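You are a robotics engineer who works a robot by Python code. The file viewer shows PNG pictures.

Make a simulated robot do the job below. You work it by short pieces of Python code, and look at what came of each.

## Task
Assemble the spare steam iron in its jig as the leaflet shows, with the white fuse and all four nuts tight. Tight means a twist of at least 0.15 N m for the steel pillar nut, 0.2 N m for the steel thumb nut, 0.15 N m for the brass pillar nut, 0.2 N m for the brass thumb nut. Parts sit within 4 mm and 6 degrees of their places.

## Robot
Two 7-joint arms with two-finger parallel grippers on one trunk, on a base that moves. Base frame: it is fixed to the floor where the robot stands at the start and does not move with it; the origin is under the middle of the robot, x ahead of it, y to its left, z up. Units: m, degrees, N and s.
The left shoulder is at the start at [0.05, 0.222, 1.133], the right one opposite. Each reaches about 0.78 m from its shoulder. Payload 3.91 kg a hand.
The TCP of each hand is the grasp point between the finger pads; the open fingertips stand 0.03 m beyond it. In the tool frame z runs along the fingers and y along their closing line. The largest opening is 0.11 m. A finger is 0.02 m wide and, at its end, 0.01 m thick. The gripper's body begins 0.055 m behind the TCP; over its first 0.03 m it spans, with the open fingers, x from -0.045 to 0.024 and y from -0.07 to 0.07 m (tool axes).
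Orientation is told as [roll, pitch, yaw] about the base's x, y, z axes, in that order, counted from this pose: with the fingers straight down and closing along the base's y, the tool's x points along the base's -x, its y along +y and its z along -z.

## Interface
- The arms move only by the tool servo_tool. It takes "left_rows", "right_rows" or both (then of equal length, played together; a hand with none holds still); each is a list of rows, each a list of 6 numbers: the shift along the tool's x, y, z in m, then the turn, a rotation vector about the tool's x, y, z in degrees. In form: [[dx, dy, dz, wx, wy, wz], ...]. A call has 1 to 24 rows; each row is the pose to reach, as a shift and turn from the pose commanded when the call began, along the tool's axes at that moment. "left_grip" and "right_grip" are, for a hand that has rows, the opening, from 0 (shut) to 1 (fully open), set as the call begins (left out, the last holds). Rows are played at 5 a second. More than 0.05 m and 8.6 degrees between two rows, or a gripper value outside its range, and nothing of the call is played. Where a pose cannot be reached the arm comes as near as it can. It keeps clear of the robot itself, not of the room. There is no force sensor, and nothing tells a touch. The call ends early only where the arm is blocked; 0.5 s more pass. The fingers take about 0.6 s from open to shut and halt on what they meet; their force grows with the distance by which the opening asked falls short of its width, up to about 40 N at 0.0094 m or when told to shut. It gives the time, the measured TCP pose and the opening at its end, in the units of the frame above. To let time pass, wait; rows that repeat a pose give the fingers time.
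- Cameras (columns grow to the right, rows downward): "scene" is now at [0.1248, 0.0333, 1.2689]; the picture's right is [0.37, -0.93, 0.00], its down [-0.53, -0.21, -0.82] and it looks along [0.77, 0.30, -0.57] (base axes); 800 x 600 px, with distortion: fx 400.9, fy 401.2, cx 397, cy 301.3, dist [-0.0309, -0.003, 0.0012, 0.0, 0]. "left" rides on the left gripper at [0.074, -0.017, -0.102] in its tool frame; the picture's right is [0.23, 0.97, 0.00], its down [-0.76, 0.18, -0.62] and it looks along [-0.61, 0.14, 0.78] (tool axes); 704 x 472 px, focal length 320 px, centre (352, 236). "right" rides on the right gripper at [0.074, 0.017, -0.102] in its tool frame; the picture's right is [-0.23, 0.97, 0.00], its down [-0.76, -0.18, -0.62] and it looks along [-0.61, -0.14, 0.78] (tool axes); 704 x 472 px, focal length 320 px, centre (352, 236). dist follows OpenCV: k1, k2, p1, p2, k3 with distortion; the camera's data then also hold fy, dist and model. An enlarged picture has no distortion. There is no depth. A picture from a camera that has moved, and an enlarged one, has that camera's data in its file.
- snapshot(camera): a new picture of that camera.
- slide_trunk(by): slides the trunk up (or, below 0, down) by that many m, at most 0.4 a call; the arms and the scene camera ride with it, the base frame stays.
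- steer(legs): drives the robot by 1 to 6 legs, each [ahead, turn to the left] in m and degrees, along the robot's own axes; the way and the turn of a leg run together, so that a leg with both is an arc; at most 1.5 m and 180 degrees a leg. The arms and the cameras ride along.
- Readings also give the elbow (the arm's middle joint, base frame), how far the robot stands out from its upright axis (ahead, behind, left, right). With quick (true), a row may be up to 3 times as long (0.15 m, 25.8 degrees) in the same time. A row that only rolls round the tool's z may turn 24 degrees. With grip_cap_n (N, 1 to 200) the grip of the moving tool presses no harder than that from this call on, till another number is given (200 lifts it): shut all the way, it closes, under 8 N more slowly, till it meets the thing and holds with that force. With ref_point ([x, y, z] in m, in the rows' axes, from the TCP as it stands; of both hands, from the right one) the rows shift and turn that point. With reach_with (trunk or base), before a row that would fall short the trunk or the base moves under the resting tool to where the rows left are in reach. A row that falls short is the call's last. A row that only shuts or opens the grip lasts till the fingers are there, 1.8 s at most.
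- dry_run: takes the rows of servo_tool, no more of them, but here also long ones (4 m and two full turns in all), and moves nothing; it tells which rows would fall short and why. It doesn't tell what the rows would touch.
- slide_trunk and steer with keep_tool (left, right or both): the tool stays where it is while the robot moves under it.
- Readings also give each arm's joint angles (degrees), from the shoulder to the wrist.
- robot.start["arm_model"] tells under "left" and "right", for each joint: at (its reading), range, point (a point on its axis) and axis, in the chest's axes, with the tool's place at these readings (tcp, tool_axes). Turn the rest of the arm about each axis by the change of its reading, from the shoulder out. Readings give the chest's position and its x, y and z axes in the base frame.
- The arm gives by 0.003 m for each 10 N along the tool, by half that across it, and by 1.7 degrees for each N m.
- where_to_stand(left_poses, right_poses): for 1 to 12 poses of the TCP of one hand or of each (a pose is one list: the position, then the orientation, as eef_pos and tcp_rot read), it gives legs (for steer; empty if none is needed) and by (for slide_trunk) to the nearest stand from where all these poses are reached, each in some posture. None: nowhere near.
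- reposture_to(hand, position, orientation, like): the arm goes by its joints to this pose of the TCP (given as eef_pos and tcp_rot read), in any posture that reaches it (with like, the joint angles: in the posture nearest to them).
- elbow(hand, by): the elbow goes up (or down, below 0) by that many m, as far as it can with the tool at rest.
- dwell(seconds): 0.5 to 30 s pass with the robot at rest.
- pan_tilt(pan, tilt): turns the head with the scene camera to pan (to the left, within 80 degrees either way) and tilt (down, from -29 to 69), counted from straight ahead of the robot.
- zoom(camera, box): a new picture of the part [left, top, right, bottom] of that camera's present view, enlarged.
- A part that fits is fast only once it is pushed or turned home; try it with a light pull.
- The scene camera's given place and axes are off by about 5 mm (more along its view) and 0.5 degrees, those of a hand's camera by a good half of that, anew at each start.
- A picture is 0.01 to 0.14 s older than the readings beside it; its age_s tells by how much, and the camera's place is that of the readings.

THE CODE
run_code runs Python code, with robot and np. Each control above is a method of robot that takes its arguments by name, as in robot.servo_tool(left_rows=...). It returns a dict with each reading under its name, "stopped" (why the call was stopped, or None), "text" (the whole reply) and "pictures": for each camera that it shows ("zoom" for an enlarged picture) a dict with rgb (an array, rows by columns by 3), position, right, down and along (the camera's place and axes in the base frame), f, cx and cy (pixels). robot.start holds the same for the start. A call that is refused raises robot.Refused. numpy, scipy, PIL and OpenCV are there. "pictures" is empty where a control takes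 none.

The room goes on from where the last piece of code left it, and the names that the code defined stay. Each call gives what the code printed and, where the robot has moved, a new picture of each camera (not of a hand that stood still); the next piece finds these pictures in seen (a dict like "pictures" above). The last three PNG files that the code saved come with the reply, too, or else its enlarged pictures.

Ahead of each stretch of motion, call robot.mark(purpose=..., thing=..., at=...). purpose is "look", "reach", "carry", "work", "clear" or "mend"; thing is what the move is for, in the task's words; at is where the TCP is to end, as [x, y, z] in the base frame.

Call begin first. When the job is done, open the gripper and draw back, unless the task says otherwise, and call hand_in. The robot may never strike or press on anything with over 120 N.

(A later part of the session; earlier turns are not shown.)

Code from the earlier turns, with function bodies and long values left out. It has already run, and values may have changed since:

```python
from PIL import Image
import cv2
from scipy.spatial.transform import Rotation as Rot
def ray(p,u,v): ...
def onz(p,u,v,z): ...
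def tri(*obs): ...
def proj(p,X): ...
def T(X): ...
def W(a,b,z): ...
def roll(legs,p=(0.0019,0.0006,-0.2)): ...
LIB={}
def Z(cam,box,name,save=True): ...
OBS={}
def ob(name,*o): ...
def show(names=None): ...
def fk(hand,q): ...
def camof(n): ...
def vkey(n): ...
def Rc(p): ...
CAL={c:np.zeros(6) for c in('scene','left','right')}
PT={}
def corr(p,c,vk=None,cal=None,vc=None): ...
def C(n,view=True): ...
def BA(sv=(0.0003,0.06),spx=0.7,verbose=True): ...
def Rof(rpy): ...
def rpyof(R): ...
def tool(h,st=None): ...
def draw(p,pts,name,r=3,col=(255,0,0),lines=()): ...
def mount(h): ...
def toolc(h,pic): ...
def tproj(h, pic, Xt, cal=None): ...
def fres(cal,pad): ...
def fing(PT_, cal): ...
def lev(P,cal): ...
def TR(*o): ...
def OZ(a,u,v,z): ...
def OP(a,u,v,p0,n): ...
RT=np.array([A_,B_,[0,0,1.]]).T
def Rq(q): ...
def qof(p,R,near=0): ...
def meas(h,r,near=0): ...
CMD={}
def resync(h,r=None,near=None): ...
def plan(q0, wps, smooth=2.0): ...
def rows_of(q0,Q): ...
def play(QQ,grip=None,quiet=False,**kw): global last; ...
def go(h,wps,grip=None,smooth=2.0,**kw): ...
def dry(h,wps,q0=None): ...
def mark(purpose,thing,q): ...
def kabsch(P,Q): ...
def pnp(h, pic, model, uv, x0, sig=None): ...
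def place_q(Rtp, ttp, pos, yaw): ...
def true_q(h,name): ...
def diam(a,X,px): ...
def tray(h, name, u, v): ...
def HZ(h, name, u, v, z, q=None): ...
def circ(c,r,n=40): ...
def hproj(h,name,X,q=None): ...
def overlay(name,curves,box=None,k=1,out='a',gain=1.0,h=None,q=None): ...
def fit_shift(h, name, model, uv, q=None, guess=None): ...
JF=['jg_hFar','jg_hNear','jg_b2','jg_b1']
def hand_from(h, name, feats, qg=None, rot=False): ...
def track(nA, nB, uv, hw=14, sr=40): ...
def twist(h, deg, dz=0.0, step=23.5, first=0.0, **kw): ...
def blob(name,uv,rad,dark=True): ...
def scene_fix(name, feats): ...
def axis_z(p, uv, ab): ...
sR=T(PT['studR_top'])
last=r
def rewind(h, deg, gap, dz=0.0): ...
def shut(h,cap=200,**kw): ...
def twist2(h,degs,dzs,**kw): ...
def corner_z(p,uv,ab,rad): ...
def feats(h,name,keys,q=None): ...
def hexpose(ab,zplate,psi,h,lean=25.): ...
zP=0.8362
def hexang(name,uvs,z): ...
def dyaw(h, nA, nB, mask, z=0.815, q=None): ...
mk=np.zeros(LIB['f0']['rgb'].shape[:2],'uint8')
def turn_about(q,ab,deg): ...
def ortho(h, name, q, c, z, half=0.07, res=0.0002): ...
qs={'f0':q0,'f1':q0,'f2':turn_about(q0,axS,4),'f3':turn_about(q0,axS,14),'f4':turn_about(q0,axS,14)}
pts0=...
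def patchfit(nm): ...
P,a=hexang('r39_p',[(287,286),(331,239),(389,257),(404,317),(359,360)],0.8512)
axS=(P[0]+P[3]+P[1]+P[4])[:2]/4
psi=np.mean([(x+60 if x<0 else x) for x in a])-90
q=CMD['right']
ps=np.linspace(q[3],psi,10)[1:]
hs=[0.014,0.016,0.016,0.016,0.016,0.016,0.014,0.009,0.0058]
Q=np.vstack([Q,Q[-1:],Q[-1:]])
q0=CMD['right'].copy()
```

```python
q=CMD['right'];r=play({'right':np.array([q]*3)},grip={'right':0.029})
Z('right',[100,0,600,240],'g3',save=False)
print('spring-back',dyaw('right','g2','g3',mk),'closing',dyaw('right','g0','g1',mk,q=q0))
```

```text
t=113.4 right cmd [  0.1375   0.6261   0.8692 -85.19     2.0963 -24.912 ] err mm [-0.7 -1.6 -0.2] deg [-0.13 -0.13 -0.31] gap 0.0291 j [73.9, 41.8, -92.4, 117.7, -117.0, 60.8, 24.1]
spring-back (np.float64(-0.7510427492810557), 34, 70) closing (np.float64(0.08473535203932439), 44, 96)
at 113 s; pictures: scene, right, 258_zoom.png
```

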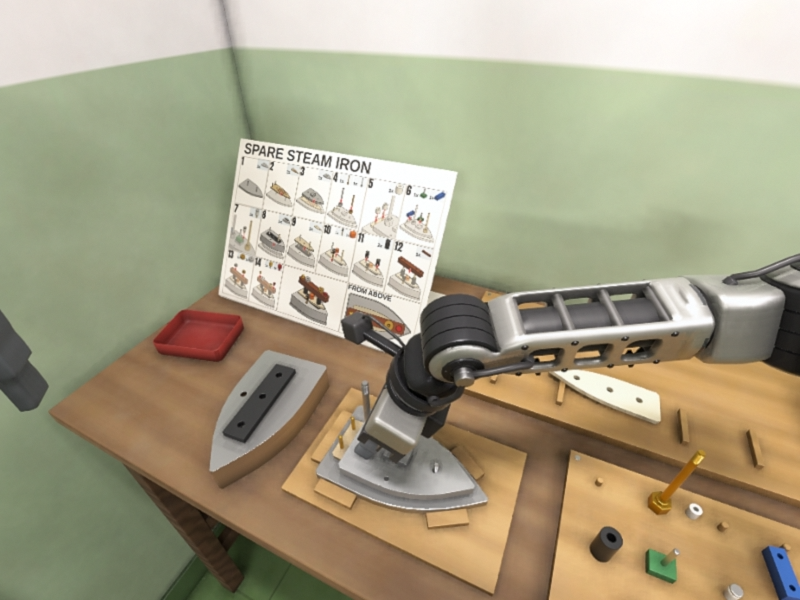

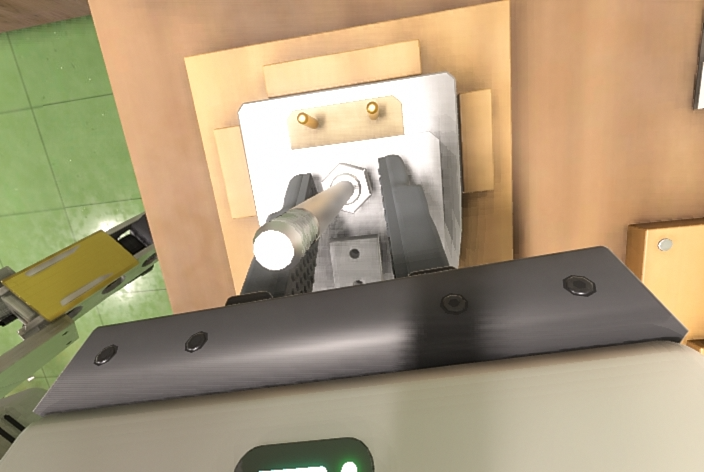

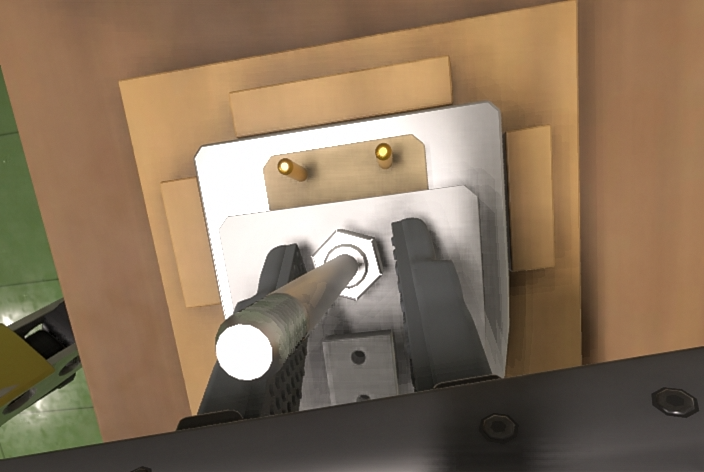

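```python
def hold(Q,n=1): return np.vstack([Q]+[Q[-1:]]*n)
def go(h,wps,grip=None,smooth=2.0,rest=1,**kw):
    return play({h:hold(plan(CMD[h],wps,smooth),rest)},None if grip is None else {h:grip},**kw)
q=CMD['right'];pB=T(PT['pilB_top'])
qh=np.array([pB[0]+0.0005,pB[1]+0.0008,pB[2]+0.03+0.008,25,0,0])
wp=[(q+[0,-0.012,0.03,0,0,0],0.02),([0.17,0.49,0.975,-45,0,-8],0.045),(qh+[0,0.005,0.02,-5,0,0],0.04),(qh,0.02)]
dry('right',wp+[(qh-[0,0,.068,0,0,0],.02)])
Q=plan(q,wp)
mark('clear','steel pillar nut',Q[2]);play({'right':Q[:3]},quiet=True)
mark('reach','brass pillar nut',qh-[0,0,0.068,0,0,0])
r=play({'right':hold(Q[3:])})
Z('right',[250,60,470,290],'r42_p');Z('scene',[325,375,485,495],'s42_jig')
```

```text
22 rows; every row is in reach
t=118.3 right cmd [ 0.2103  0.3051  0.9632 25.      0.      0.    ] err mm [ 0.  -2.4 -0.1] deg [ 0.3   0.27 -0.1 ] gap 0.0291 j [89.3, 100.0, -86.0, 136.8, -87.3, 92.1, -129.8]
at 118 s; pictures: scene, right, r42_p.png, s42_jig.png
```

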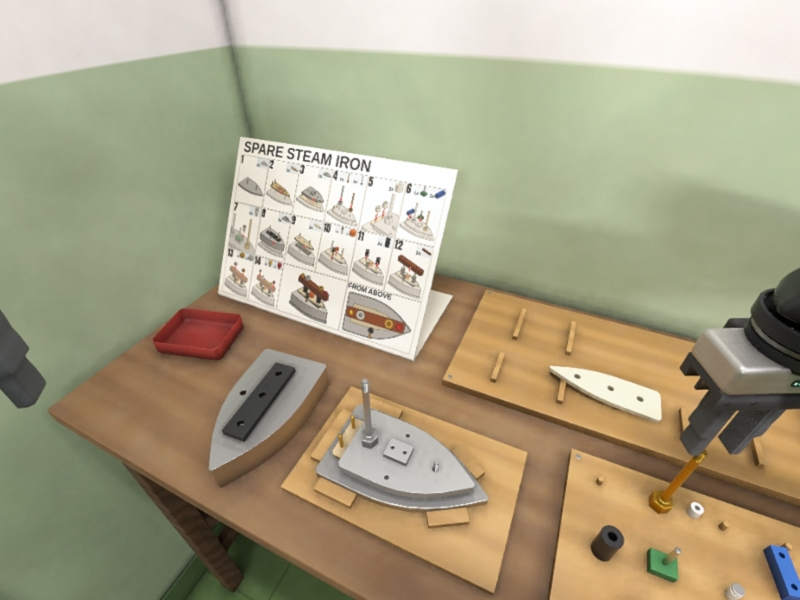

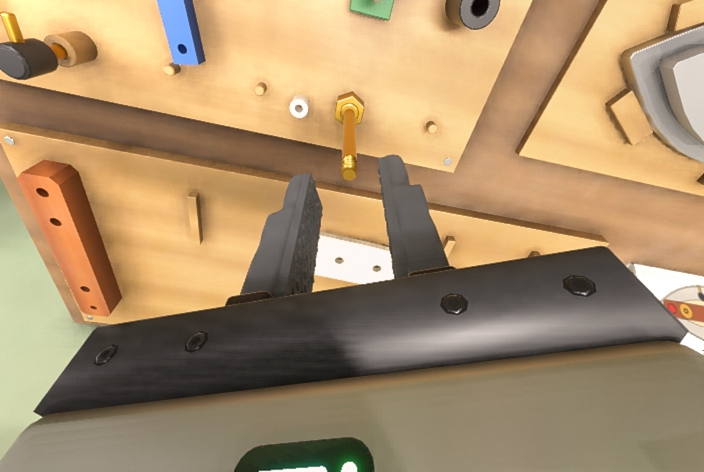

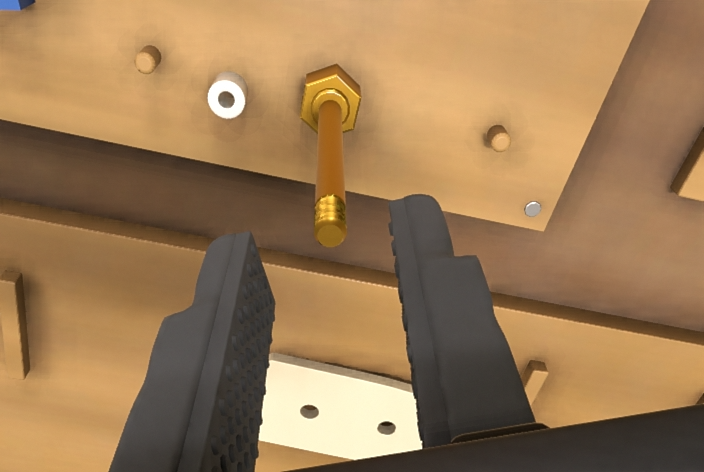

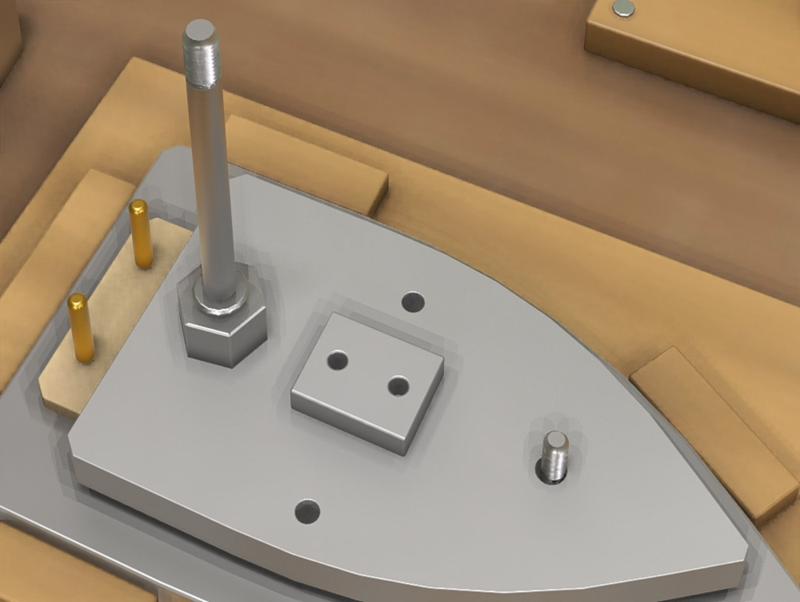

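```python
p,e=scene_fix('s42_jig',[('scr5',(623.5,8)),('jig_BL',(134,57))]);print(e,[(k,(proj(p,PT[k])-uv).round(1)) for k,uv in(('jg_hNear',(307.5,511)),('jg_hFar',(413,301)),('jg_b1',(337.5,360)),('jg_b2',(398.5,385.5)),('studF_top',(557,440)),('pinN',(78,299)))])
print('pillar top',axis_z(p,(200,30),sR[:2]))
q=CMD['right'];t,e=fit_shift('right','r42_p',[[0,0,0],[0,0,-0.0957]],np.array([(331.5,235),(330.5,103)]),guess=pB);print(t,e,HZ('right','r42_p',331.5,235,pB[2]+0.0002))
t=HZ('right','r42_p',331.5,235,pB[2]+0.0002)
q=np.array([t[0],t[1],0.8945,25,0,0])
r=go('right',[(q,0.02)],grip=0.02)
Z('right',[290,90,410,290],'r43_p',save=False)
overlay('r43_p',[circ(q[:3]+[0,0,dz],r_) for dz,r_ in((0.0305,.003),(0,.004),(-0.03,.004),(-0.0652,.0115))],[200,0,500,472],2)
```

```text
0.6773630982843315 [('jg_hNear', array([ 3., -0.])), ('jg_hFar', array([2.3, 0.9])), ('jg_b1', array([2.4, 0.2])), ('jg_b2', array([2.6, 0.1])), ('studF_top', array([ 2.2, -1.1])), ('pinN', array([2. , 0.5]))]
pillar top (np.float64(0.9474972414024952), array([-0.0005,  0.0008]))
[0.2067 0.3048 0.9304] 1.30648639185722 [0.2092 0.3055 0.9254]
t=119.8 right cmd [ 0.2092  0.3055  0.8945 25.      0.      0.    ] err mm [ 0.3  0.1 -1.7] deg [-0.1   0.13 -0.05] gap 0.0204 j [80.0, 98.1, -94.5, 135.8, -99.3, 78.9, -127.7]
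at 120 s; pictures: scene, right, a.png
```

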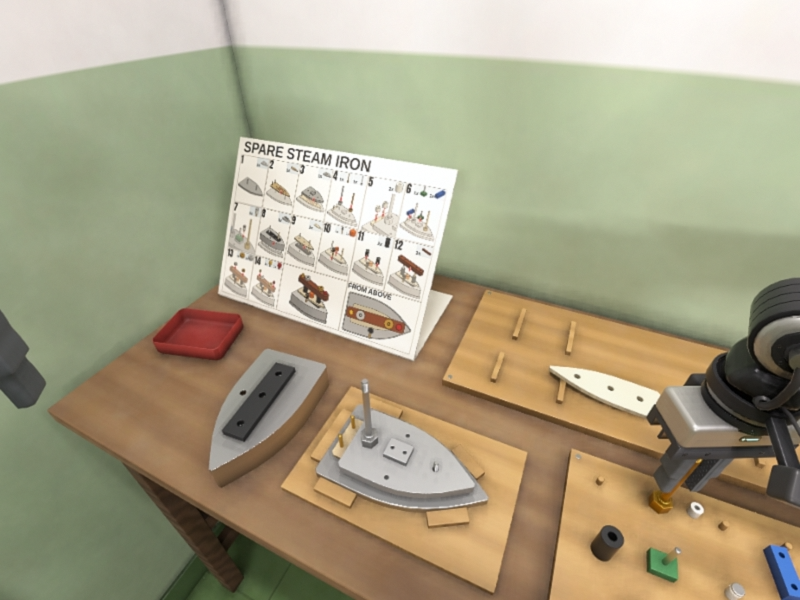

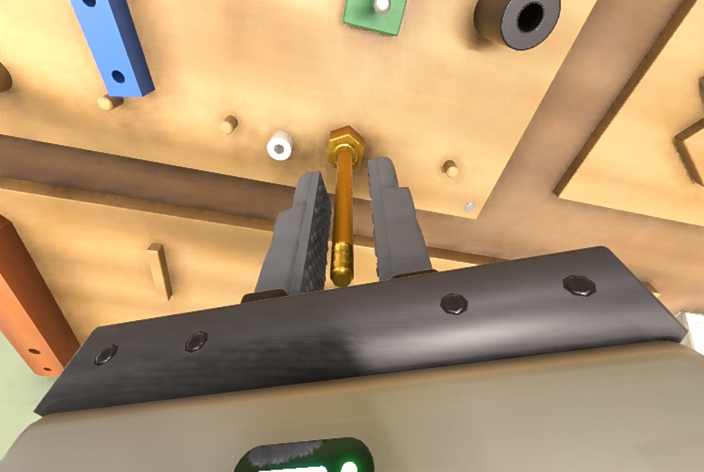

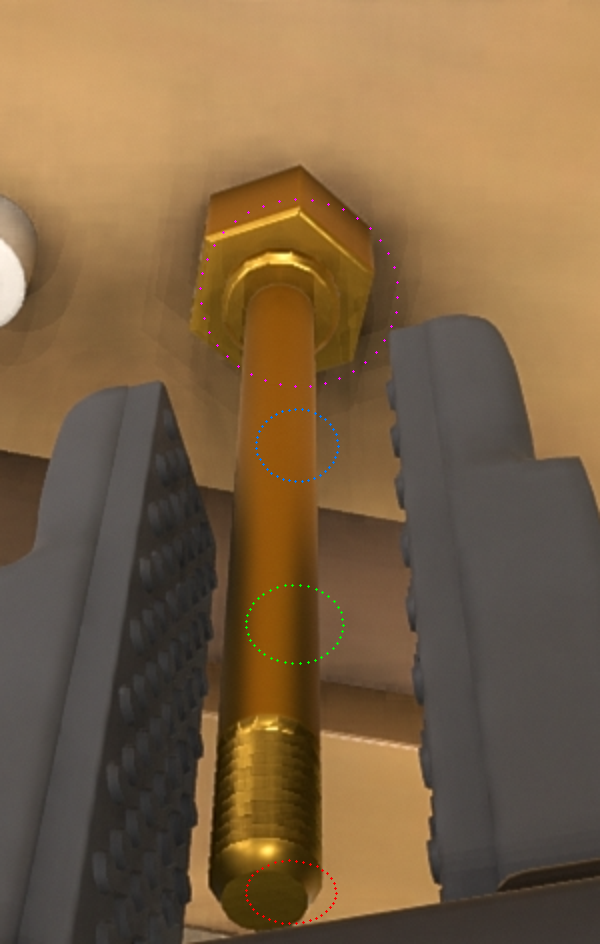

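```python
t,e=fit_shift('right','r43_p',[[0,0,0],[0,0,-0.0957]],np.array([(200+265/2,902/2),(200+282/2,298/2)]),guess=q[:3]+[0,0,.03]);print(t,e,Rq(q).T@(t-q[:3]))
q=q.copy();q[:2]=t[:2]
r=play({'right':np.array([q,q])},quiet=True)
r=shut('right')
Z('right',[290,90,410,290],'r44_p',save=False)
overlay('r44_p',[circ(q[:3]+[0,0,dz],r_) for dz,r_ in((0.0305,.003),(0,.004),(-0.03,.004),(-0.0652,.0115))],[200,0,500,472],2)
```

```text
[0.2092 0.3038 0.9262] 0.8805548190667309 [ 0.0007 -0.0016 -0.0317]
t=120.9 right cmd [ 0.2092  0.3038  0.8945 25.      0.      0.    ] err mm [ 0.2 -0.2 -1.2] deg [-0.1   0.04 -0.09] gap 0.007 j [79.9, 98.7, -94.5, 135.9, -99.3, 78.7, -128.2]
at 121 s; pictures: scene, right, a.png
```

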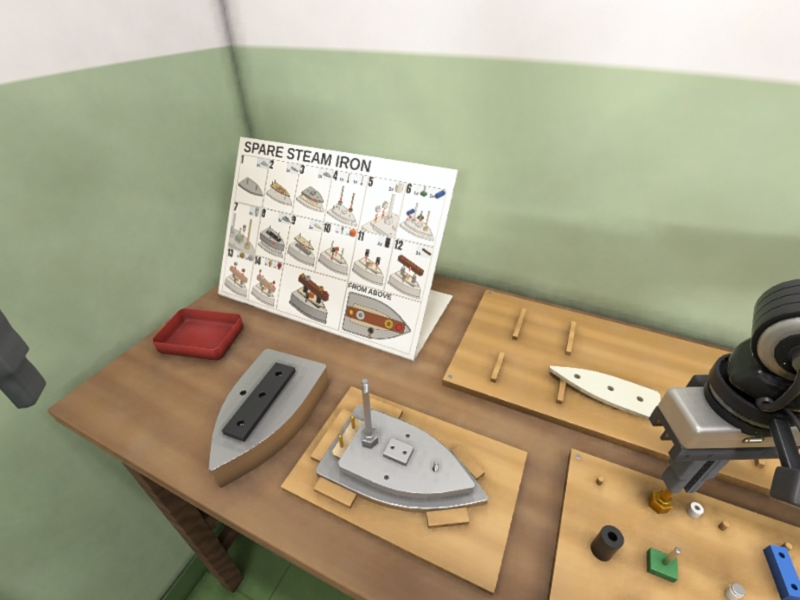

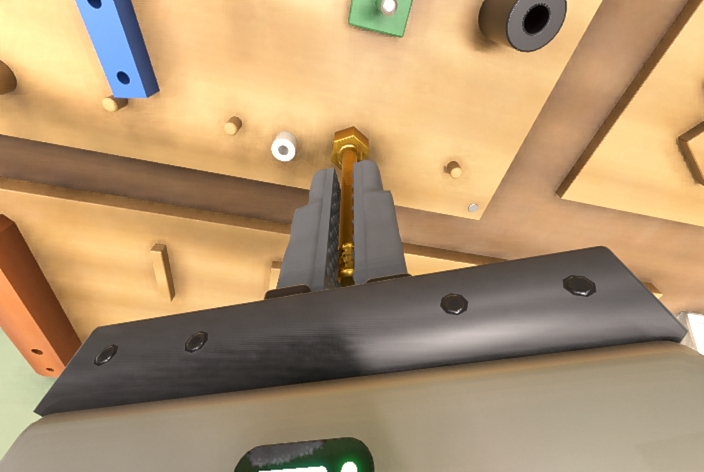

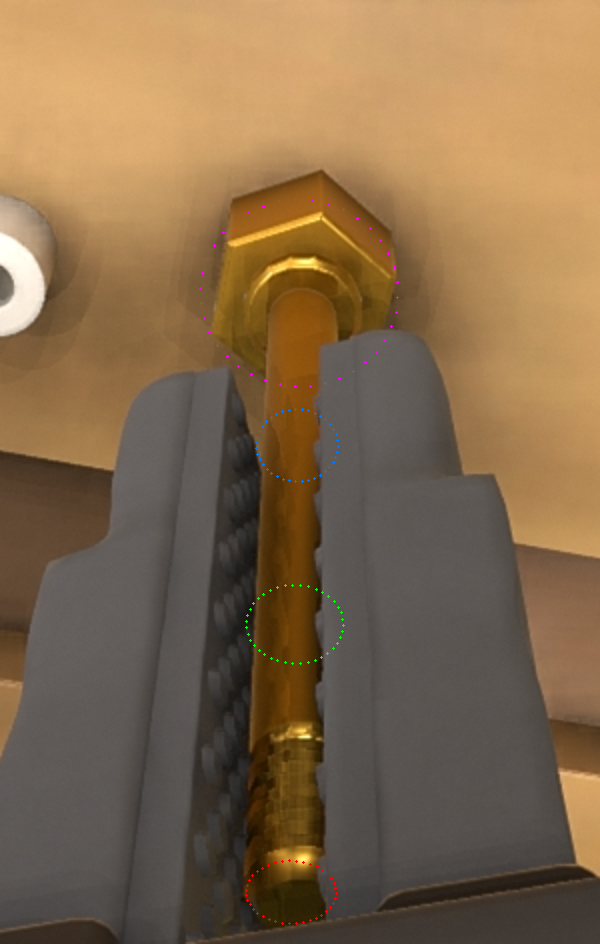

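```python
q=CMD['right'];qp=np.array([0.1358,0.5496,0.8484+0.0793+0.005,86,0,0])
wp=[(q+[0,0,0.03,0,0,0],0.012),([0.2,0.35,0.96,37,0,0],0.03),(qp+[0,-0.01,0.022,-4,0,0],0.045),(qp,0.012)]
dry('right',wp)
mark('carry','brass pillar nut',qp-[0,0,0.011,0,0,0])
r=go('right',wp)
Z('right',[230,0,470,200],'r45_p');Z('scene',[380,425,480,500],'s45_z')
```

```text
14 rows; every row is in reach
t=124.3 right cmd [ 0.1358  0.5496  0.9327 86.      0.      0.    ] err mm [ 2.  -0.9 -0.1] deg [-0.1   0.3  -0.02] gap 0.007 j [90.2, 41.0, -93.8, 121.0, -91.6, 86.7, -147.4]
at 124 s; pictures: scene, right, r45_p.png, s45_z.png
```

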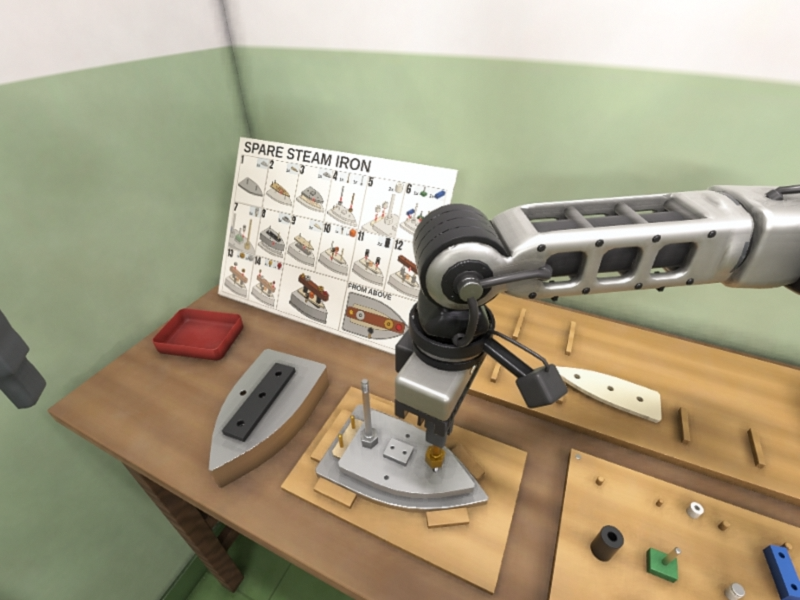

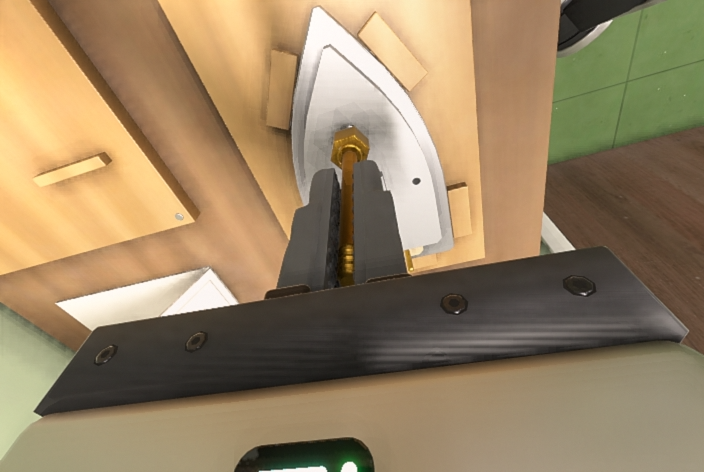

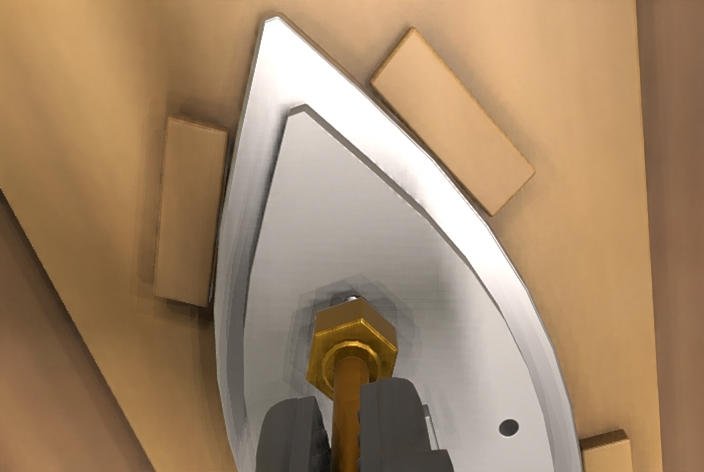

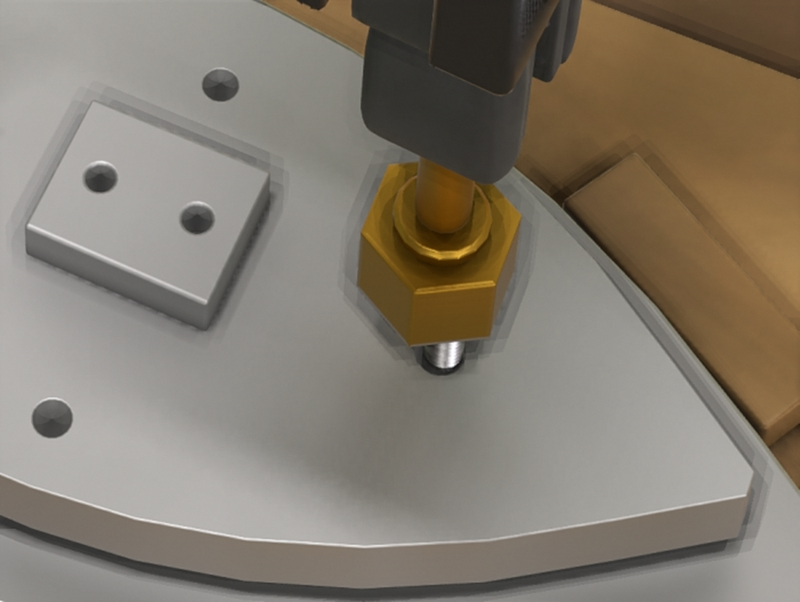

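```python
LIB['r45_full']=seen['right'];Z('right',[130,130,230,240],'r45_s')
ob('jg_hNear',('r45_p',509,428),('s45_z',52.5,417.5));ob('jg_hFar',('s45_z',220.5,83.5));ob('jg_b1',('s45_z',100.5,176.5));ob('jg_b2',('s45_z',197.5,217))
```

```text
at 124 s; pictures: r45_s.png
```

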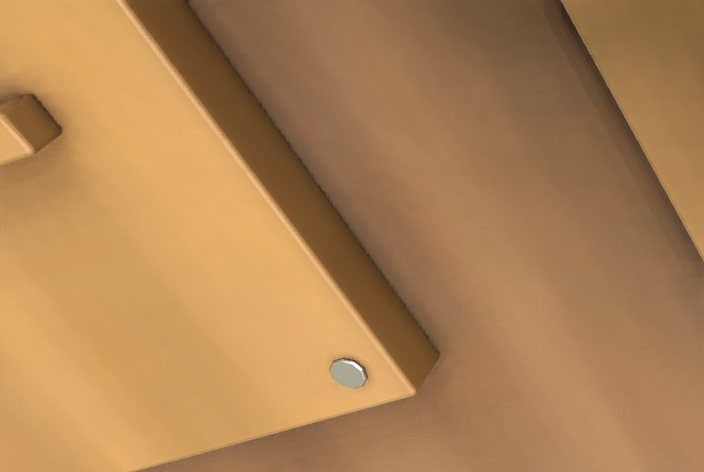

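```python
for k in JF: OBS[k]=[o for o in OBS[k] if o[0] not in('r45_p','s45_z')]
def hray(h,name,uv,q): o,d=tray(h,name,*uv);R=Rq(q);d=R@d;return q[:3]+R@o,d/np.linalg.norm(d)
def sray(p,uv): o,d=ray(p,*uv);return T(o),RT.T@d
def meet(*rays):
    A=sum(np.eye(3)-np.outer(d,d) for o,d in rays);b=sum((np.eye(3)-np.outer(d,d))@o for o,d in rays);x=np.linalg.solve(A,b)
    return x,round(float(max(np.linalg.norm(np.cross(x-o,d)) for o,d in rays)),4)
p,e=scene_fix('s45_z',[('jg_hNear',(52.5,417.5)),('jg_hFar',(220.5,83.5)),('jg_b1',(100.5,176.5)),('jg_b2',(197.5,217))]);print(e)
tipN=T(onz(p,746.5,494,0.8366));tipF=T(onz(p,752.5,471,0.8366));print(tipN,tipF)
qt,e=hand_from('right','r45_p',[('jg_hNear',(509,428)),(tipN,(302,110)),(tipF,(288,115))]);print(qt,e)
hv=[meet(sray(p,s),hray('right','r45_p',u,qt)) for s,u in(((414,291),(398,350)),((495,283),(362,319)),((522,216),(314,335)),((360,232),(392,383)))]
for x in hv: print(x)
v=np.array([x[0] for x in hv]);print((v[2]+v[3])/2,v[0]+v[2]-v[1],v[3]+v[1]-v[0],T(PT['studF_top']))
print(meet(sray(p,(412,345)),hray('right','r45_p',(395,326),qt)),meet(sray(p,(490,338)),hray('right','r45_p',(362,296),qt)))
```

```text
0.8117815337035381
[0.1325 0.5028 0.8366] [0.1361 0.503  0.8366]
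[ 0.1361  0.5507  0.9315 86.0008  0.      0.    ] 0.5590510316277459
(array([0.1246, 0.5514, 0.8666]), 0.0001)
(array([0.1303, 0.5418, 0.8669]), 0.0001)
(array([0.1417, 0.5419, 0.8669]), 0.0003)
(array([0.1288, 0.5603, 0.8667]), 0.0015)
[0.1352 0.5511 0.8668] [0.136  0.5516 0.8666] [0.1345 0.5506 0.867 ] [0.1353 0.5492 0.8487]
(array([0.1246, 0.551 , 0.8529]), 0.0) (array([0.1301, 0.5414, 0.8531]), 0.0001)
at 124 s; pictures: none, as the robot has not moved
```

```python
q=CMD['right']+[-0.0005,-0.0021,-0.0035,0,0,0]
r=go('right',[(q,0.004)],smooth=0.8)
Z('scene',[380,425,480,500],'s46_z');Z('right',[230,0,470,200],'r46_p',save=False)
p2,e=scene_fix('s46_z',[(k,track('s45_z','s46_z',uv,25)[0]) for k,uv in [('jg_hNear',(52.5,417.5)),('jg_hFar',(220.5,83.5)),('jg_b1',(100.5,176.5)),('jg_b2',(197.5,217))]])
qt2,e=hand_from('right','r46_p',[(k,track('r45_p','r46_p',uv,14)[0]) for k,uv in[('jg_hNear',(509,428)),(tipN,(302,110)),(tipF,(288,115))]]);print(qt2,e,(qt2-qt)*1000)
hv=[meet(sray(p2,track('s45_z','s46_z',s,16)[0]),hray('right','r46_p',u,qt2)) for s,u in(((414,291),(398,350)),((495,283),(362,319)),((522,216),(314,335)))]
v=np.array([x[0] for x in hv]);print(hv,v[0]+v[2]-v[1])
```

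```text
t=125.2 right cmd [ 0.1353  0.5475  0.9292 86.      0.      0.    ] err mm [ 1.  -1.5  0.3] deg [-0.1   0.31  0.08] gap 0.007 j [89.7, 41.6, -94.2, 121.6, -92.3, 86.4, -147.2]
[ 0.1352  0.5479  0.9274 85.9687  0.      0.    ] 0.49494985163892125 [ -0.8997  -2.7739  -4.111  -32.0992   0.       0.    ]
[(array([0.1237, 0.5485, 0.8628]), 0.0001), (array([0.1294, 0.5388, 0.8632]), 0.0001), (array([0.1407, 0.539 , 0.863 ]), 0.0003)] [0.135  0.5487 0.8627]
at 125 s; pictures: scene, right, s46_z.png
```

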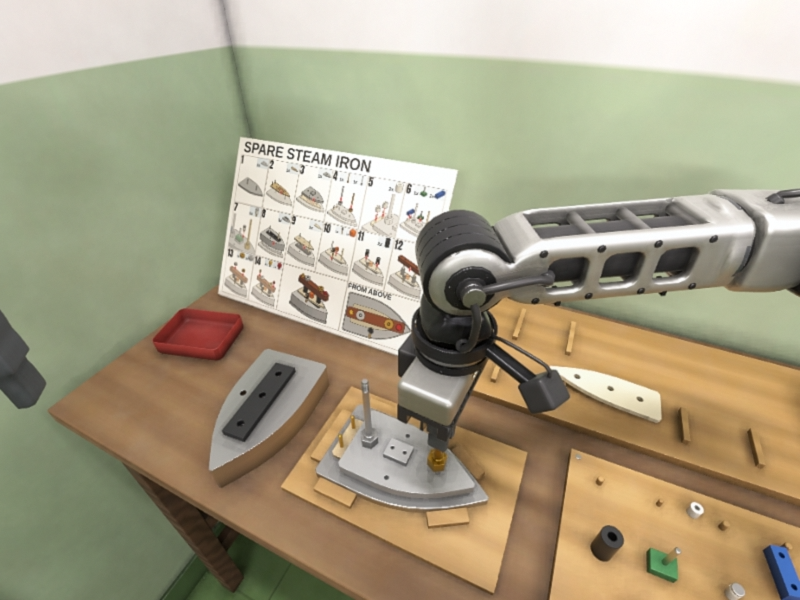

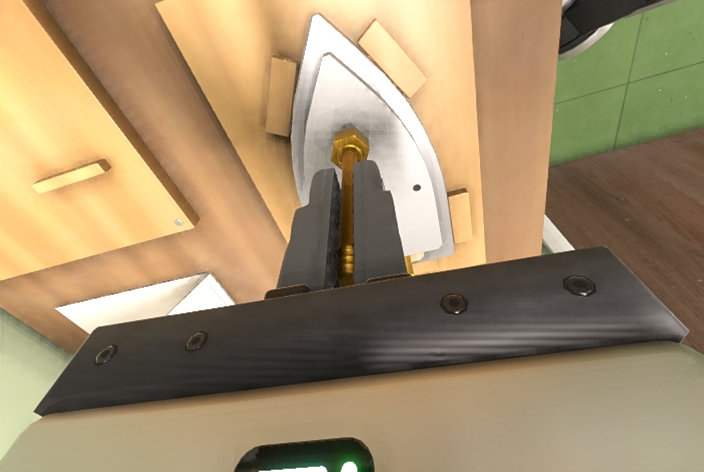

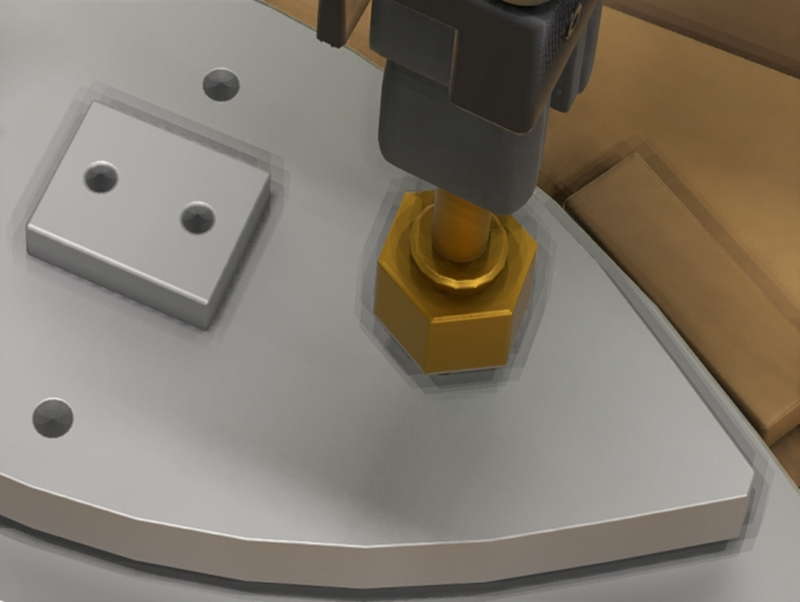

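```python
sF=T(PT['studF_top'])
q=CMD['right']+[0.0002,0.0003,-0.0080,0,0,0]
r=go('right',[(q,0.003)],smooth=0.8)
Z('scene',[380,425,480,500],'s47_z',save=False)
SF4=[('jg_hNear',(52.5,417.5)),('jg_hFar',(220.5,83.5)),('jg_b1',(100.5,176.5)),('jg_b2',(197.5,217))]
def sfix(nm): return scene_fix(nm,[(k,track('s45_z',nm,uv,25,60)[0]) for k,uv in SF4])[0]
def ringz(nm):
    uv,sc=track('s46_z',nm,(459,279),13,70);z,m=axis_z(sfix(nm),uv-[0,33],sF[:2]);return round(z,4),(m*1000).round(1),round(sc,2)
print(ringz('s46_z'),ringz('s47_z'))
mark('work','brass pillar nut',q-[0,0,0.005,0,0,0])
r=twist('right',310,dz=0.0010,first=0.0005)
Z('scene',[380,425,480,500],'s48_z');print(ringz('s48_z'));Z('right',[315,105,385,175],'r48_z')
```

```text
t=126.3 right cmd [ 0.1355  0.5478  0.9212 86.      0.      0.    ] err mm [ 1.4 -2.1 -0.1] deg [-0.1   0.2  -0.01] gap 0.007 j [88.9, 41.5, -94.8, 121.5, -93.6, 85.7, -147.2]
(np.float64(0.8635), array([ 0.1, -0.4]), 1.0) (np.float64(0.8564), array([ 0. , -0.2]), 0.99)
t=129.6 right cmd [   0.1355    0.5478    0.9197 -224.        0.        0.    ] err mm [ 2.6 -0.9  1.6] deg [-0.5  -0.28  0.14] gap 0.007 j [78.6, 41.1, -85.4, 121.1, -99.1, 92.2, 162.6]
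(np.float64(0.8555), array([ 0.1, -0.4]), 0.97)
at 130 s; pictures: scene, right, s48_z.png, r48_z.png
```

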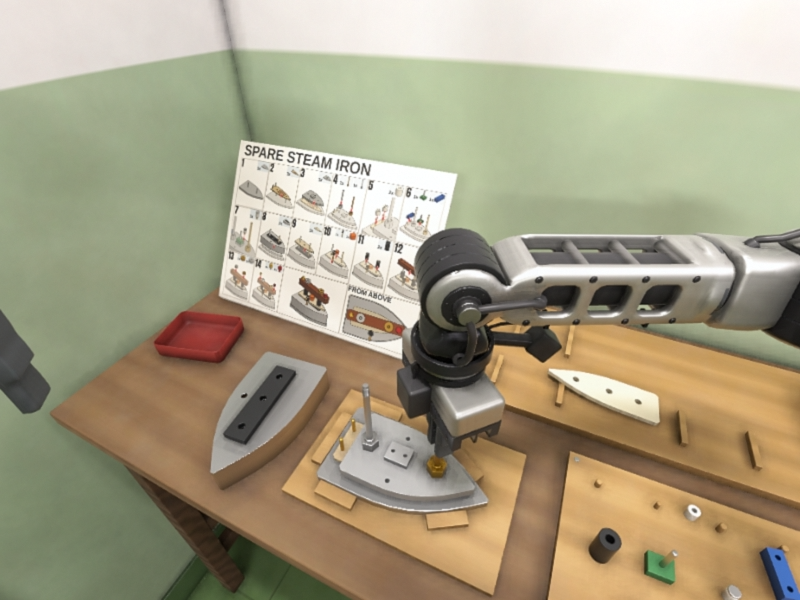

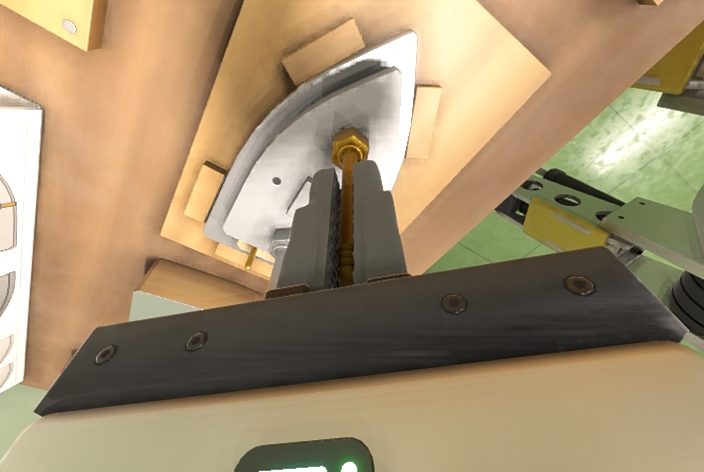

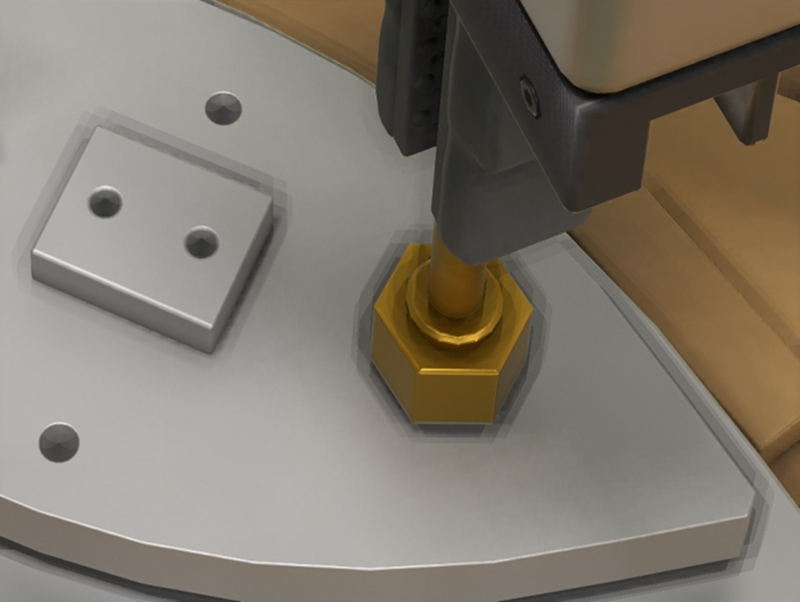

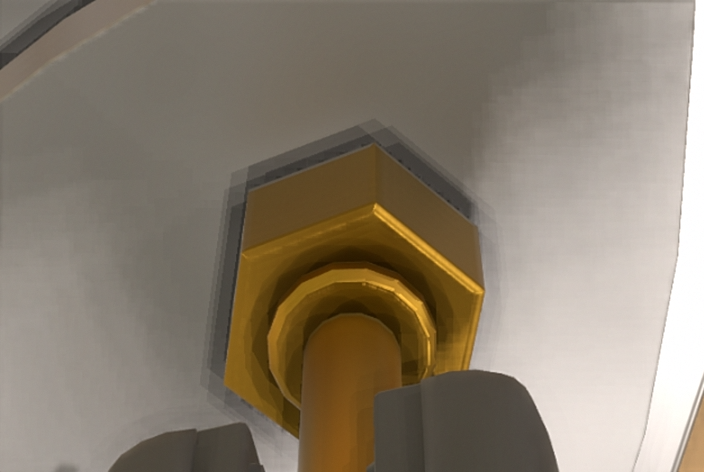

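```python
def slipped(a,b):
    A=cv2.cvtColor(LIB[a]['rgb'],cv2.COLOR_RGB2GRAY)[150:360,220:490].astype('float32');B=cv2.cvtColor(LIB[b]['rgb'],cv2.COLOR_RGB2GRAY)[140:370,210:500].astype('float32')
    return round(float(cv2.matchTemplate(B,A,cv2.TM_CCOEFF_NORMED).max()),2)
ims=[]
for i in range(5):
    rewind('right',322,0.02,dz=-0.0007 if i==0 else 0)
    shut('right',quiet=True);Z('right',[315,105,385,175],'ra',save=False)
    twist('right',322,dz=0.0009,quiet=True)
    Z('right',[315,105,385,175],'rb',save=False);Z('scene',[380,425,480,500],'s49_z',save=False)
    z=ringz('s49_z');print(i,z,slipped('ra','rb'),CMD['right'][2],last['right_joint angles'][6]);ims.append(np.vstack([LIB[k]['rgb'][110:400,200:510] for k in('ra','rb')]))
    if z[0]<0.8511 or z[2]<0.7: break
Image.fromarray(np.hstack(ims)).save('a.png');Image.fromarray(LIB['s49_z']['rgb']).save('b.png')
```

```text
0 (np.float64(0.8922), array([ 1.1, -4.5]), 0.51) 0.87 0.9195000000000002 162.0
at 137 s; pictures: scene, a.png, b.png
```

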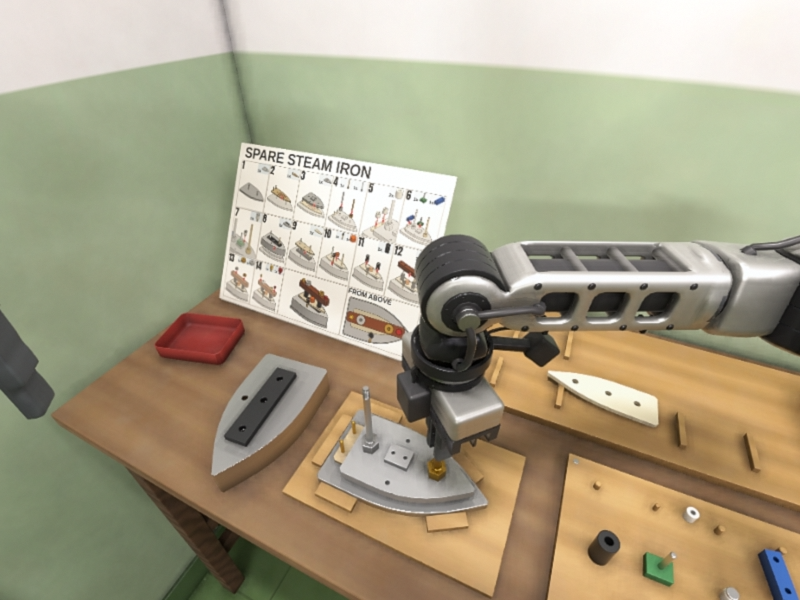

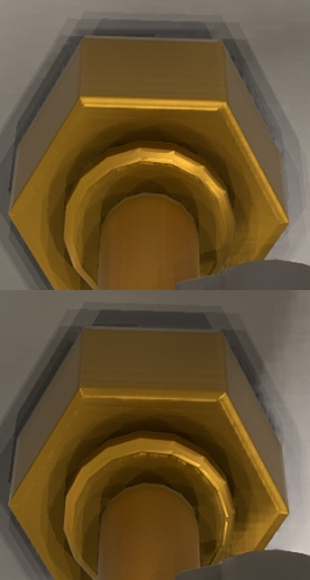

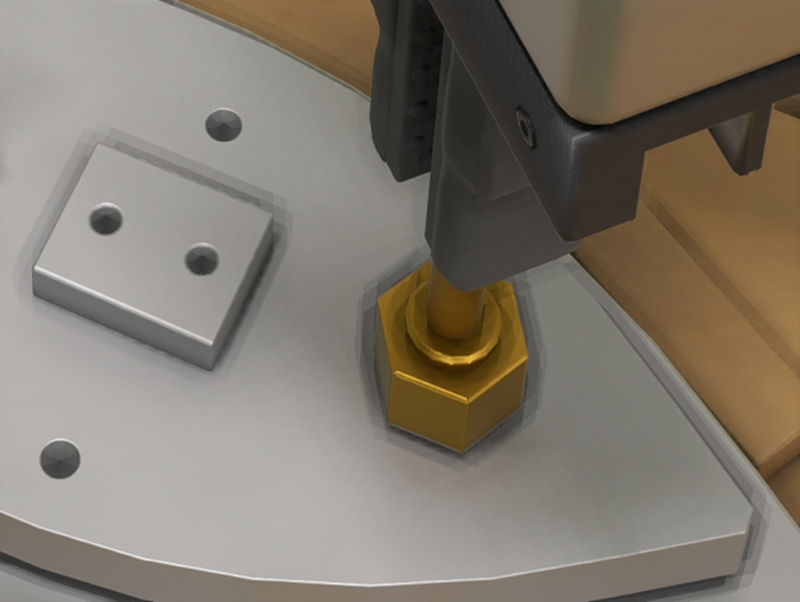

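```python
LIB['s49_ref']=LIB['s49_z']
SF4=[('jg_hNear',(60,458)),('jg_hFar',(223.5,124.5)),('jg_b1',(105.5,218)),('jg_b2',(201.5,259))]
def sfix(nm): return scene_fix(nm,[(k,track('s49_ref',nm,uv,25,55)[0]) for k,uv in SF4])[0]
def ringz(nm):
    uv,sc=track('s49_ref',nm,(453,355),13,70);z,m=axis_z(sfix(nm),uv-[0,33],sF[:2]);return round(z,4),(m*1000).round(1),round(sc,2)
print(ringz('s49_ref'))
ims=[]
for i in range(4):
    rewind('right',322,0.02)
    shut('right',quiet=True);Z('right',[315,105,385,175],'ra',save=False)
    twist('right',322,dz=0.0009,quiet=True)
    Z('right',[315,105,385,175],'rb',save=False);Z('scene',[380,425,480,500],'s49_z',save=False)
    z=ringz('s49_z');print(i,z,slipped('ra','rb'),CMD['right'][2],last['right_joint angles'],last['chest position']);ims.append(np.vstack([LIB[k]['rgb'][110:400,200:510] for k in('ra','rb')]))
    if z[0]<0.8511 or z[2]<0.7: break
Image.fromarray(np.hstack(ims)).save('a.png');Image.fromarray(LIB['s49_z']['rgb']).save('b.png')
```

```text
(np.float64(0.8547), array([ 0. , -0.1]), 1.0)
0 (np.float64(0.8538), array([ 0., -0.]), 0.97) 0.89 0.9186000000000002 [77.8, 41.2, -84.6, 121.2, -99.4, 92.6, 162.2] [0.2259, 0.2445, 1.1475]
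1 (np.float64(0.853), array([ 0. , -0.1]), 0.97) 0.9 0.9177000000000002 [77.2, 41.4, -84.5, 121.0, -99.8, 92.2, 162.3] [0.2271, 0.2428, 1.1491]
2 (np.float64(0.8525), array([ 0.1, -0.2]), 0.98) 0.55 0.9168000000000002 [74.6, 40.9, -82.7, 121.0, -101.5, 93.3, 161.6] [0.2262, 0.2436, 1.1542]
3 (np.float64(0.8524), array([ 0. , -0.1]), 0.98) 0.62 0.9159000000000002 [76.1, 40.8, -83.3, 121.1, -100.5, 93.4, 161.8] [0.2259, 0.2443, 1.1499]
at 168 s; pictures: scene, a.png, b.png
```

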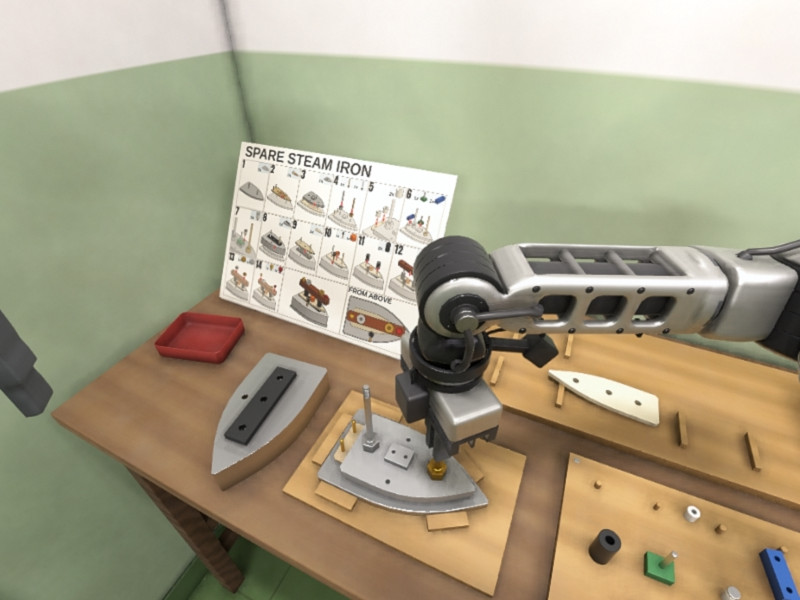

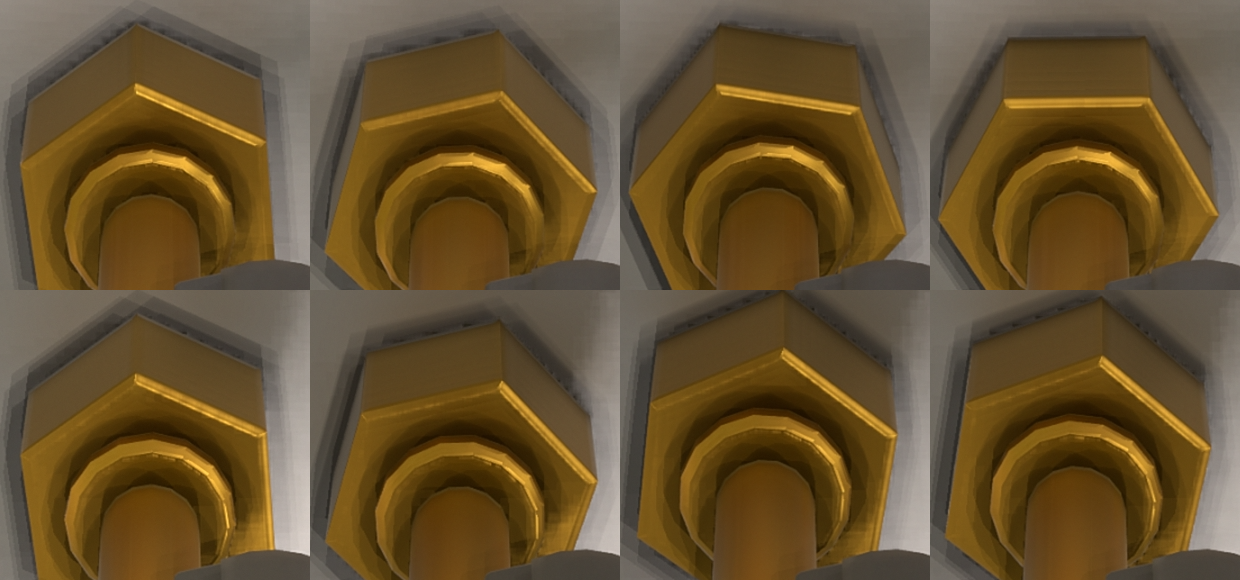

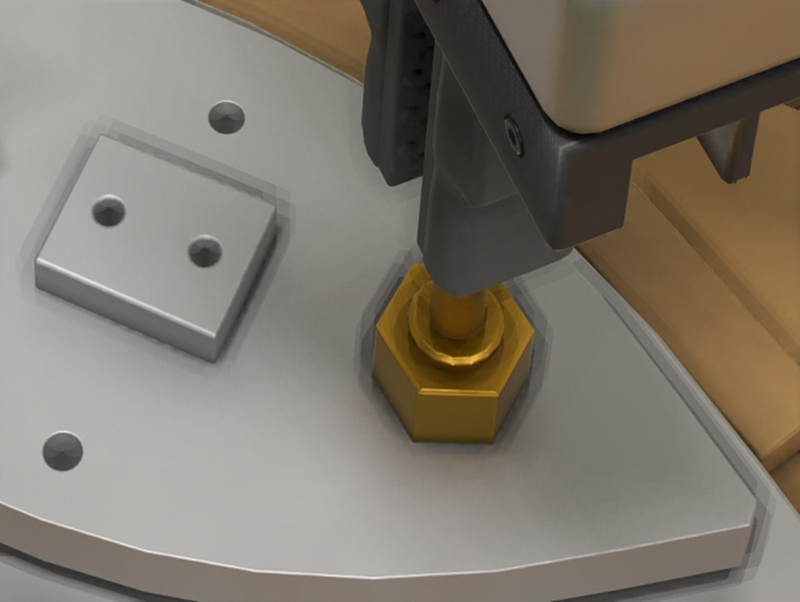

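```python
p=sfix('s49_z');print([round(corner_z(p,c,sF[:2],0.0114),4) for c in[(415,441),(494,442),(418,392),(498,392)]])
v1=T(onz(p,418,392,0.851));v2=T(onz(p,498,392,0.851));print(v1,v2,(np.degrees(np.arctan2(*(v2-v1)[[1,0]]))-90)%60)
Z('scene',[350,410,460,492],'s50_z');Z('right',[315,105,385,175],'r50_z')
```

```text
[np.float64(0.8375), np.float64(0.8371), np.float64(0.8509), np.float64(0.8515)]
[0.1239 0.5506 0.851 ] [0.1287 0.5402 0.851 ] 24.786138741455716
at 168 s; pictures: s50_z.png, r50_z.png
```

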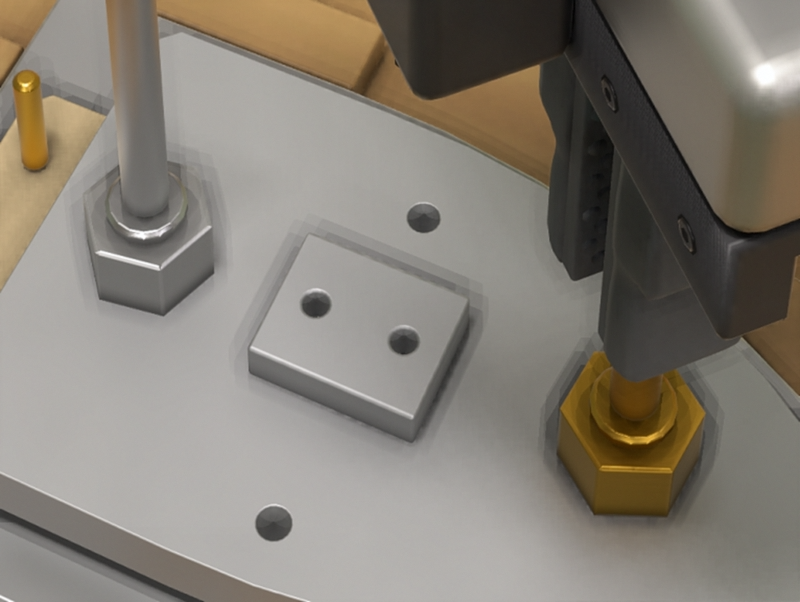

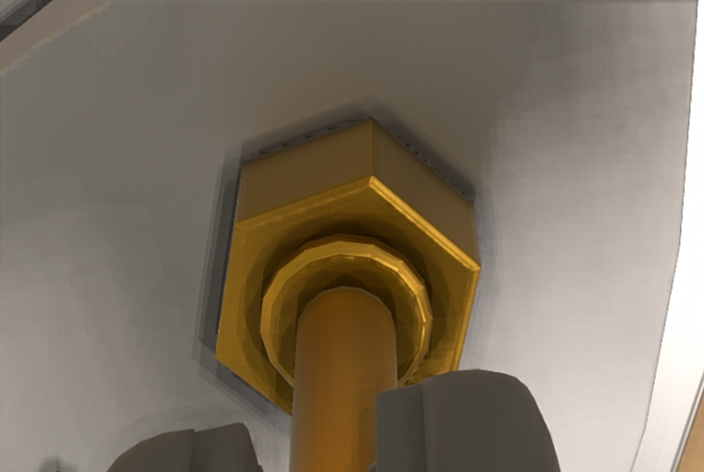

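```python
axB=np.array([0.1358,0.5490]);psi=-65.2
play({'right':np.array([CMD['right']])},grip={'right':0.029},quiet=True)
wp=[(hexpose(axB,zP,psi,0.040),0.02),(hexpose(axB,zP,psi,0.0062),0.01)]
mark('work','brass pillar nut',wp[1][0])
twist('right',CMD['right'][3]-psi,quiet=True)
r=go('right',wp,rest=2)
Z('right',[290,120,410,240],'r51_p')
```

```text
t=173.3 right cmd [  0.1405   0.5388   0.8696 -65.2     10.4863 -22.6944] err mm [ 0.1 -1.4 -0.8] deg [0.22 0.05 0.35] gap 0.0292 j [67.4, 59.2, -87.5, 125.8, -104.9, 58.7, -10.3]
at 173 s; pictures: scene, right, r51_p.png
```

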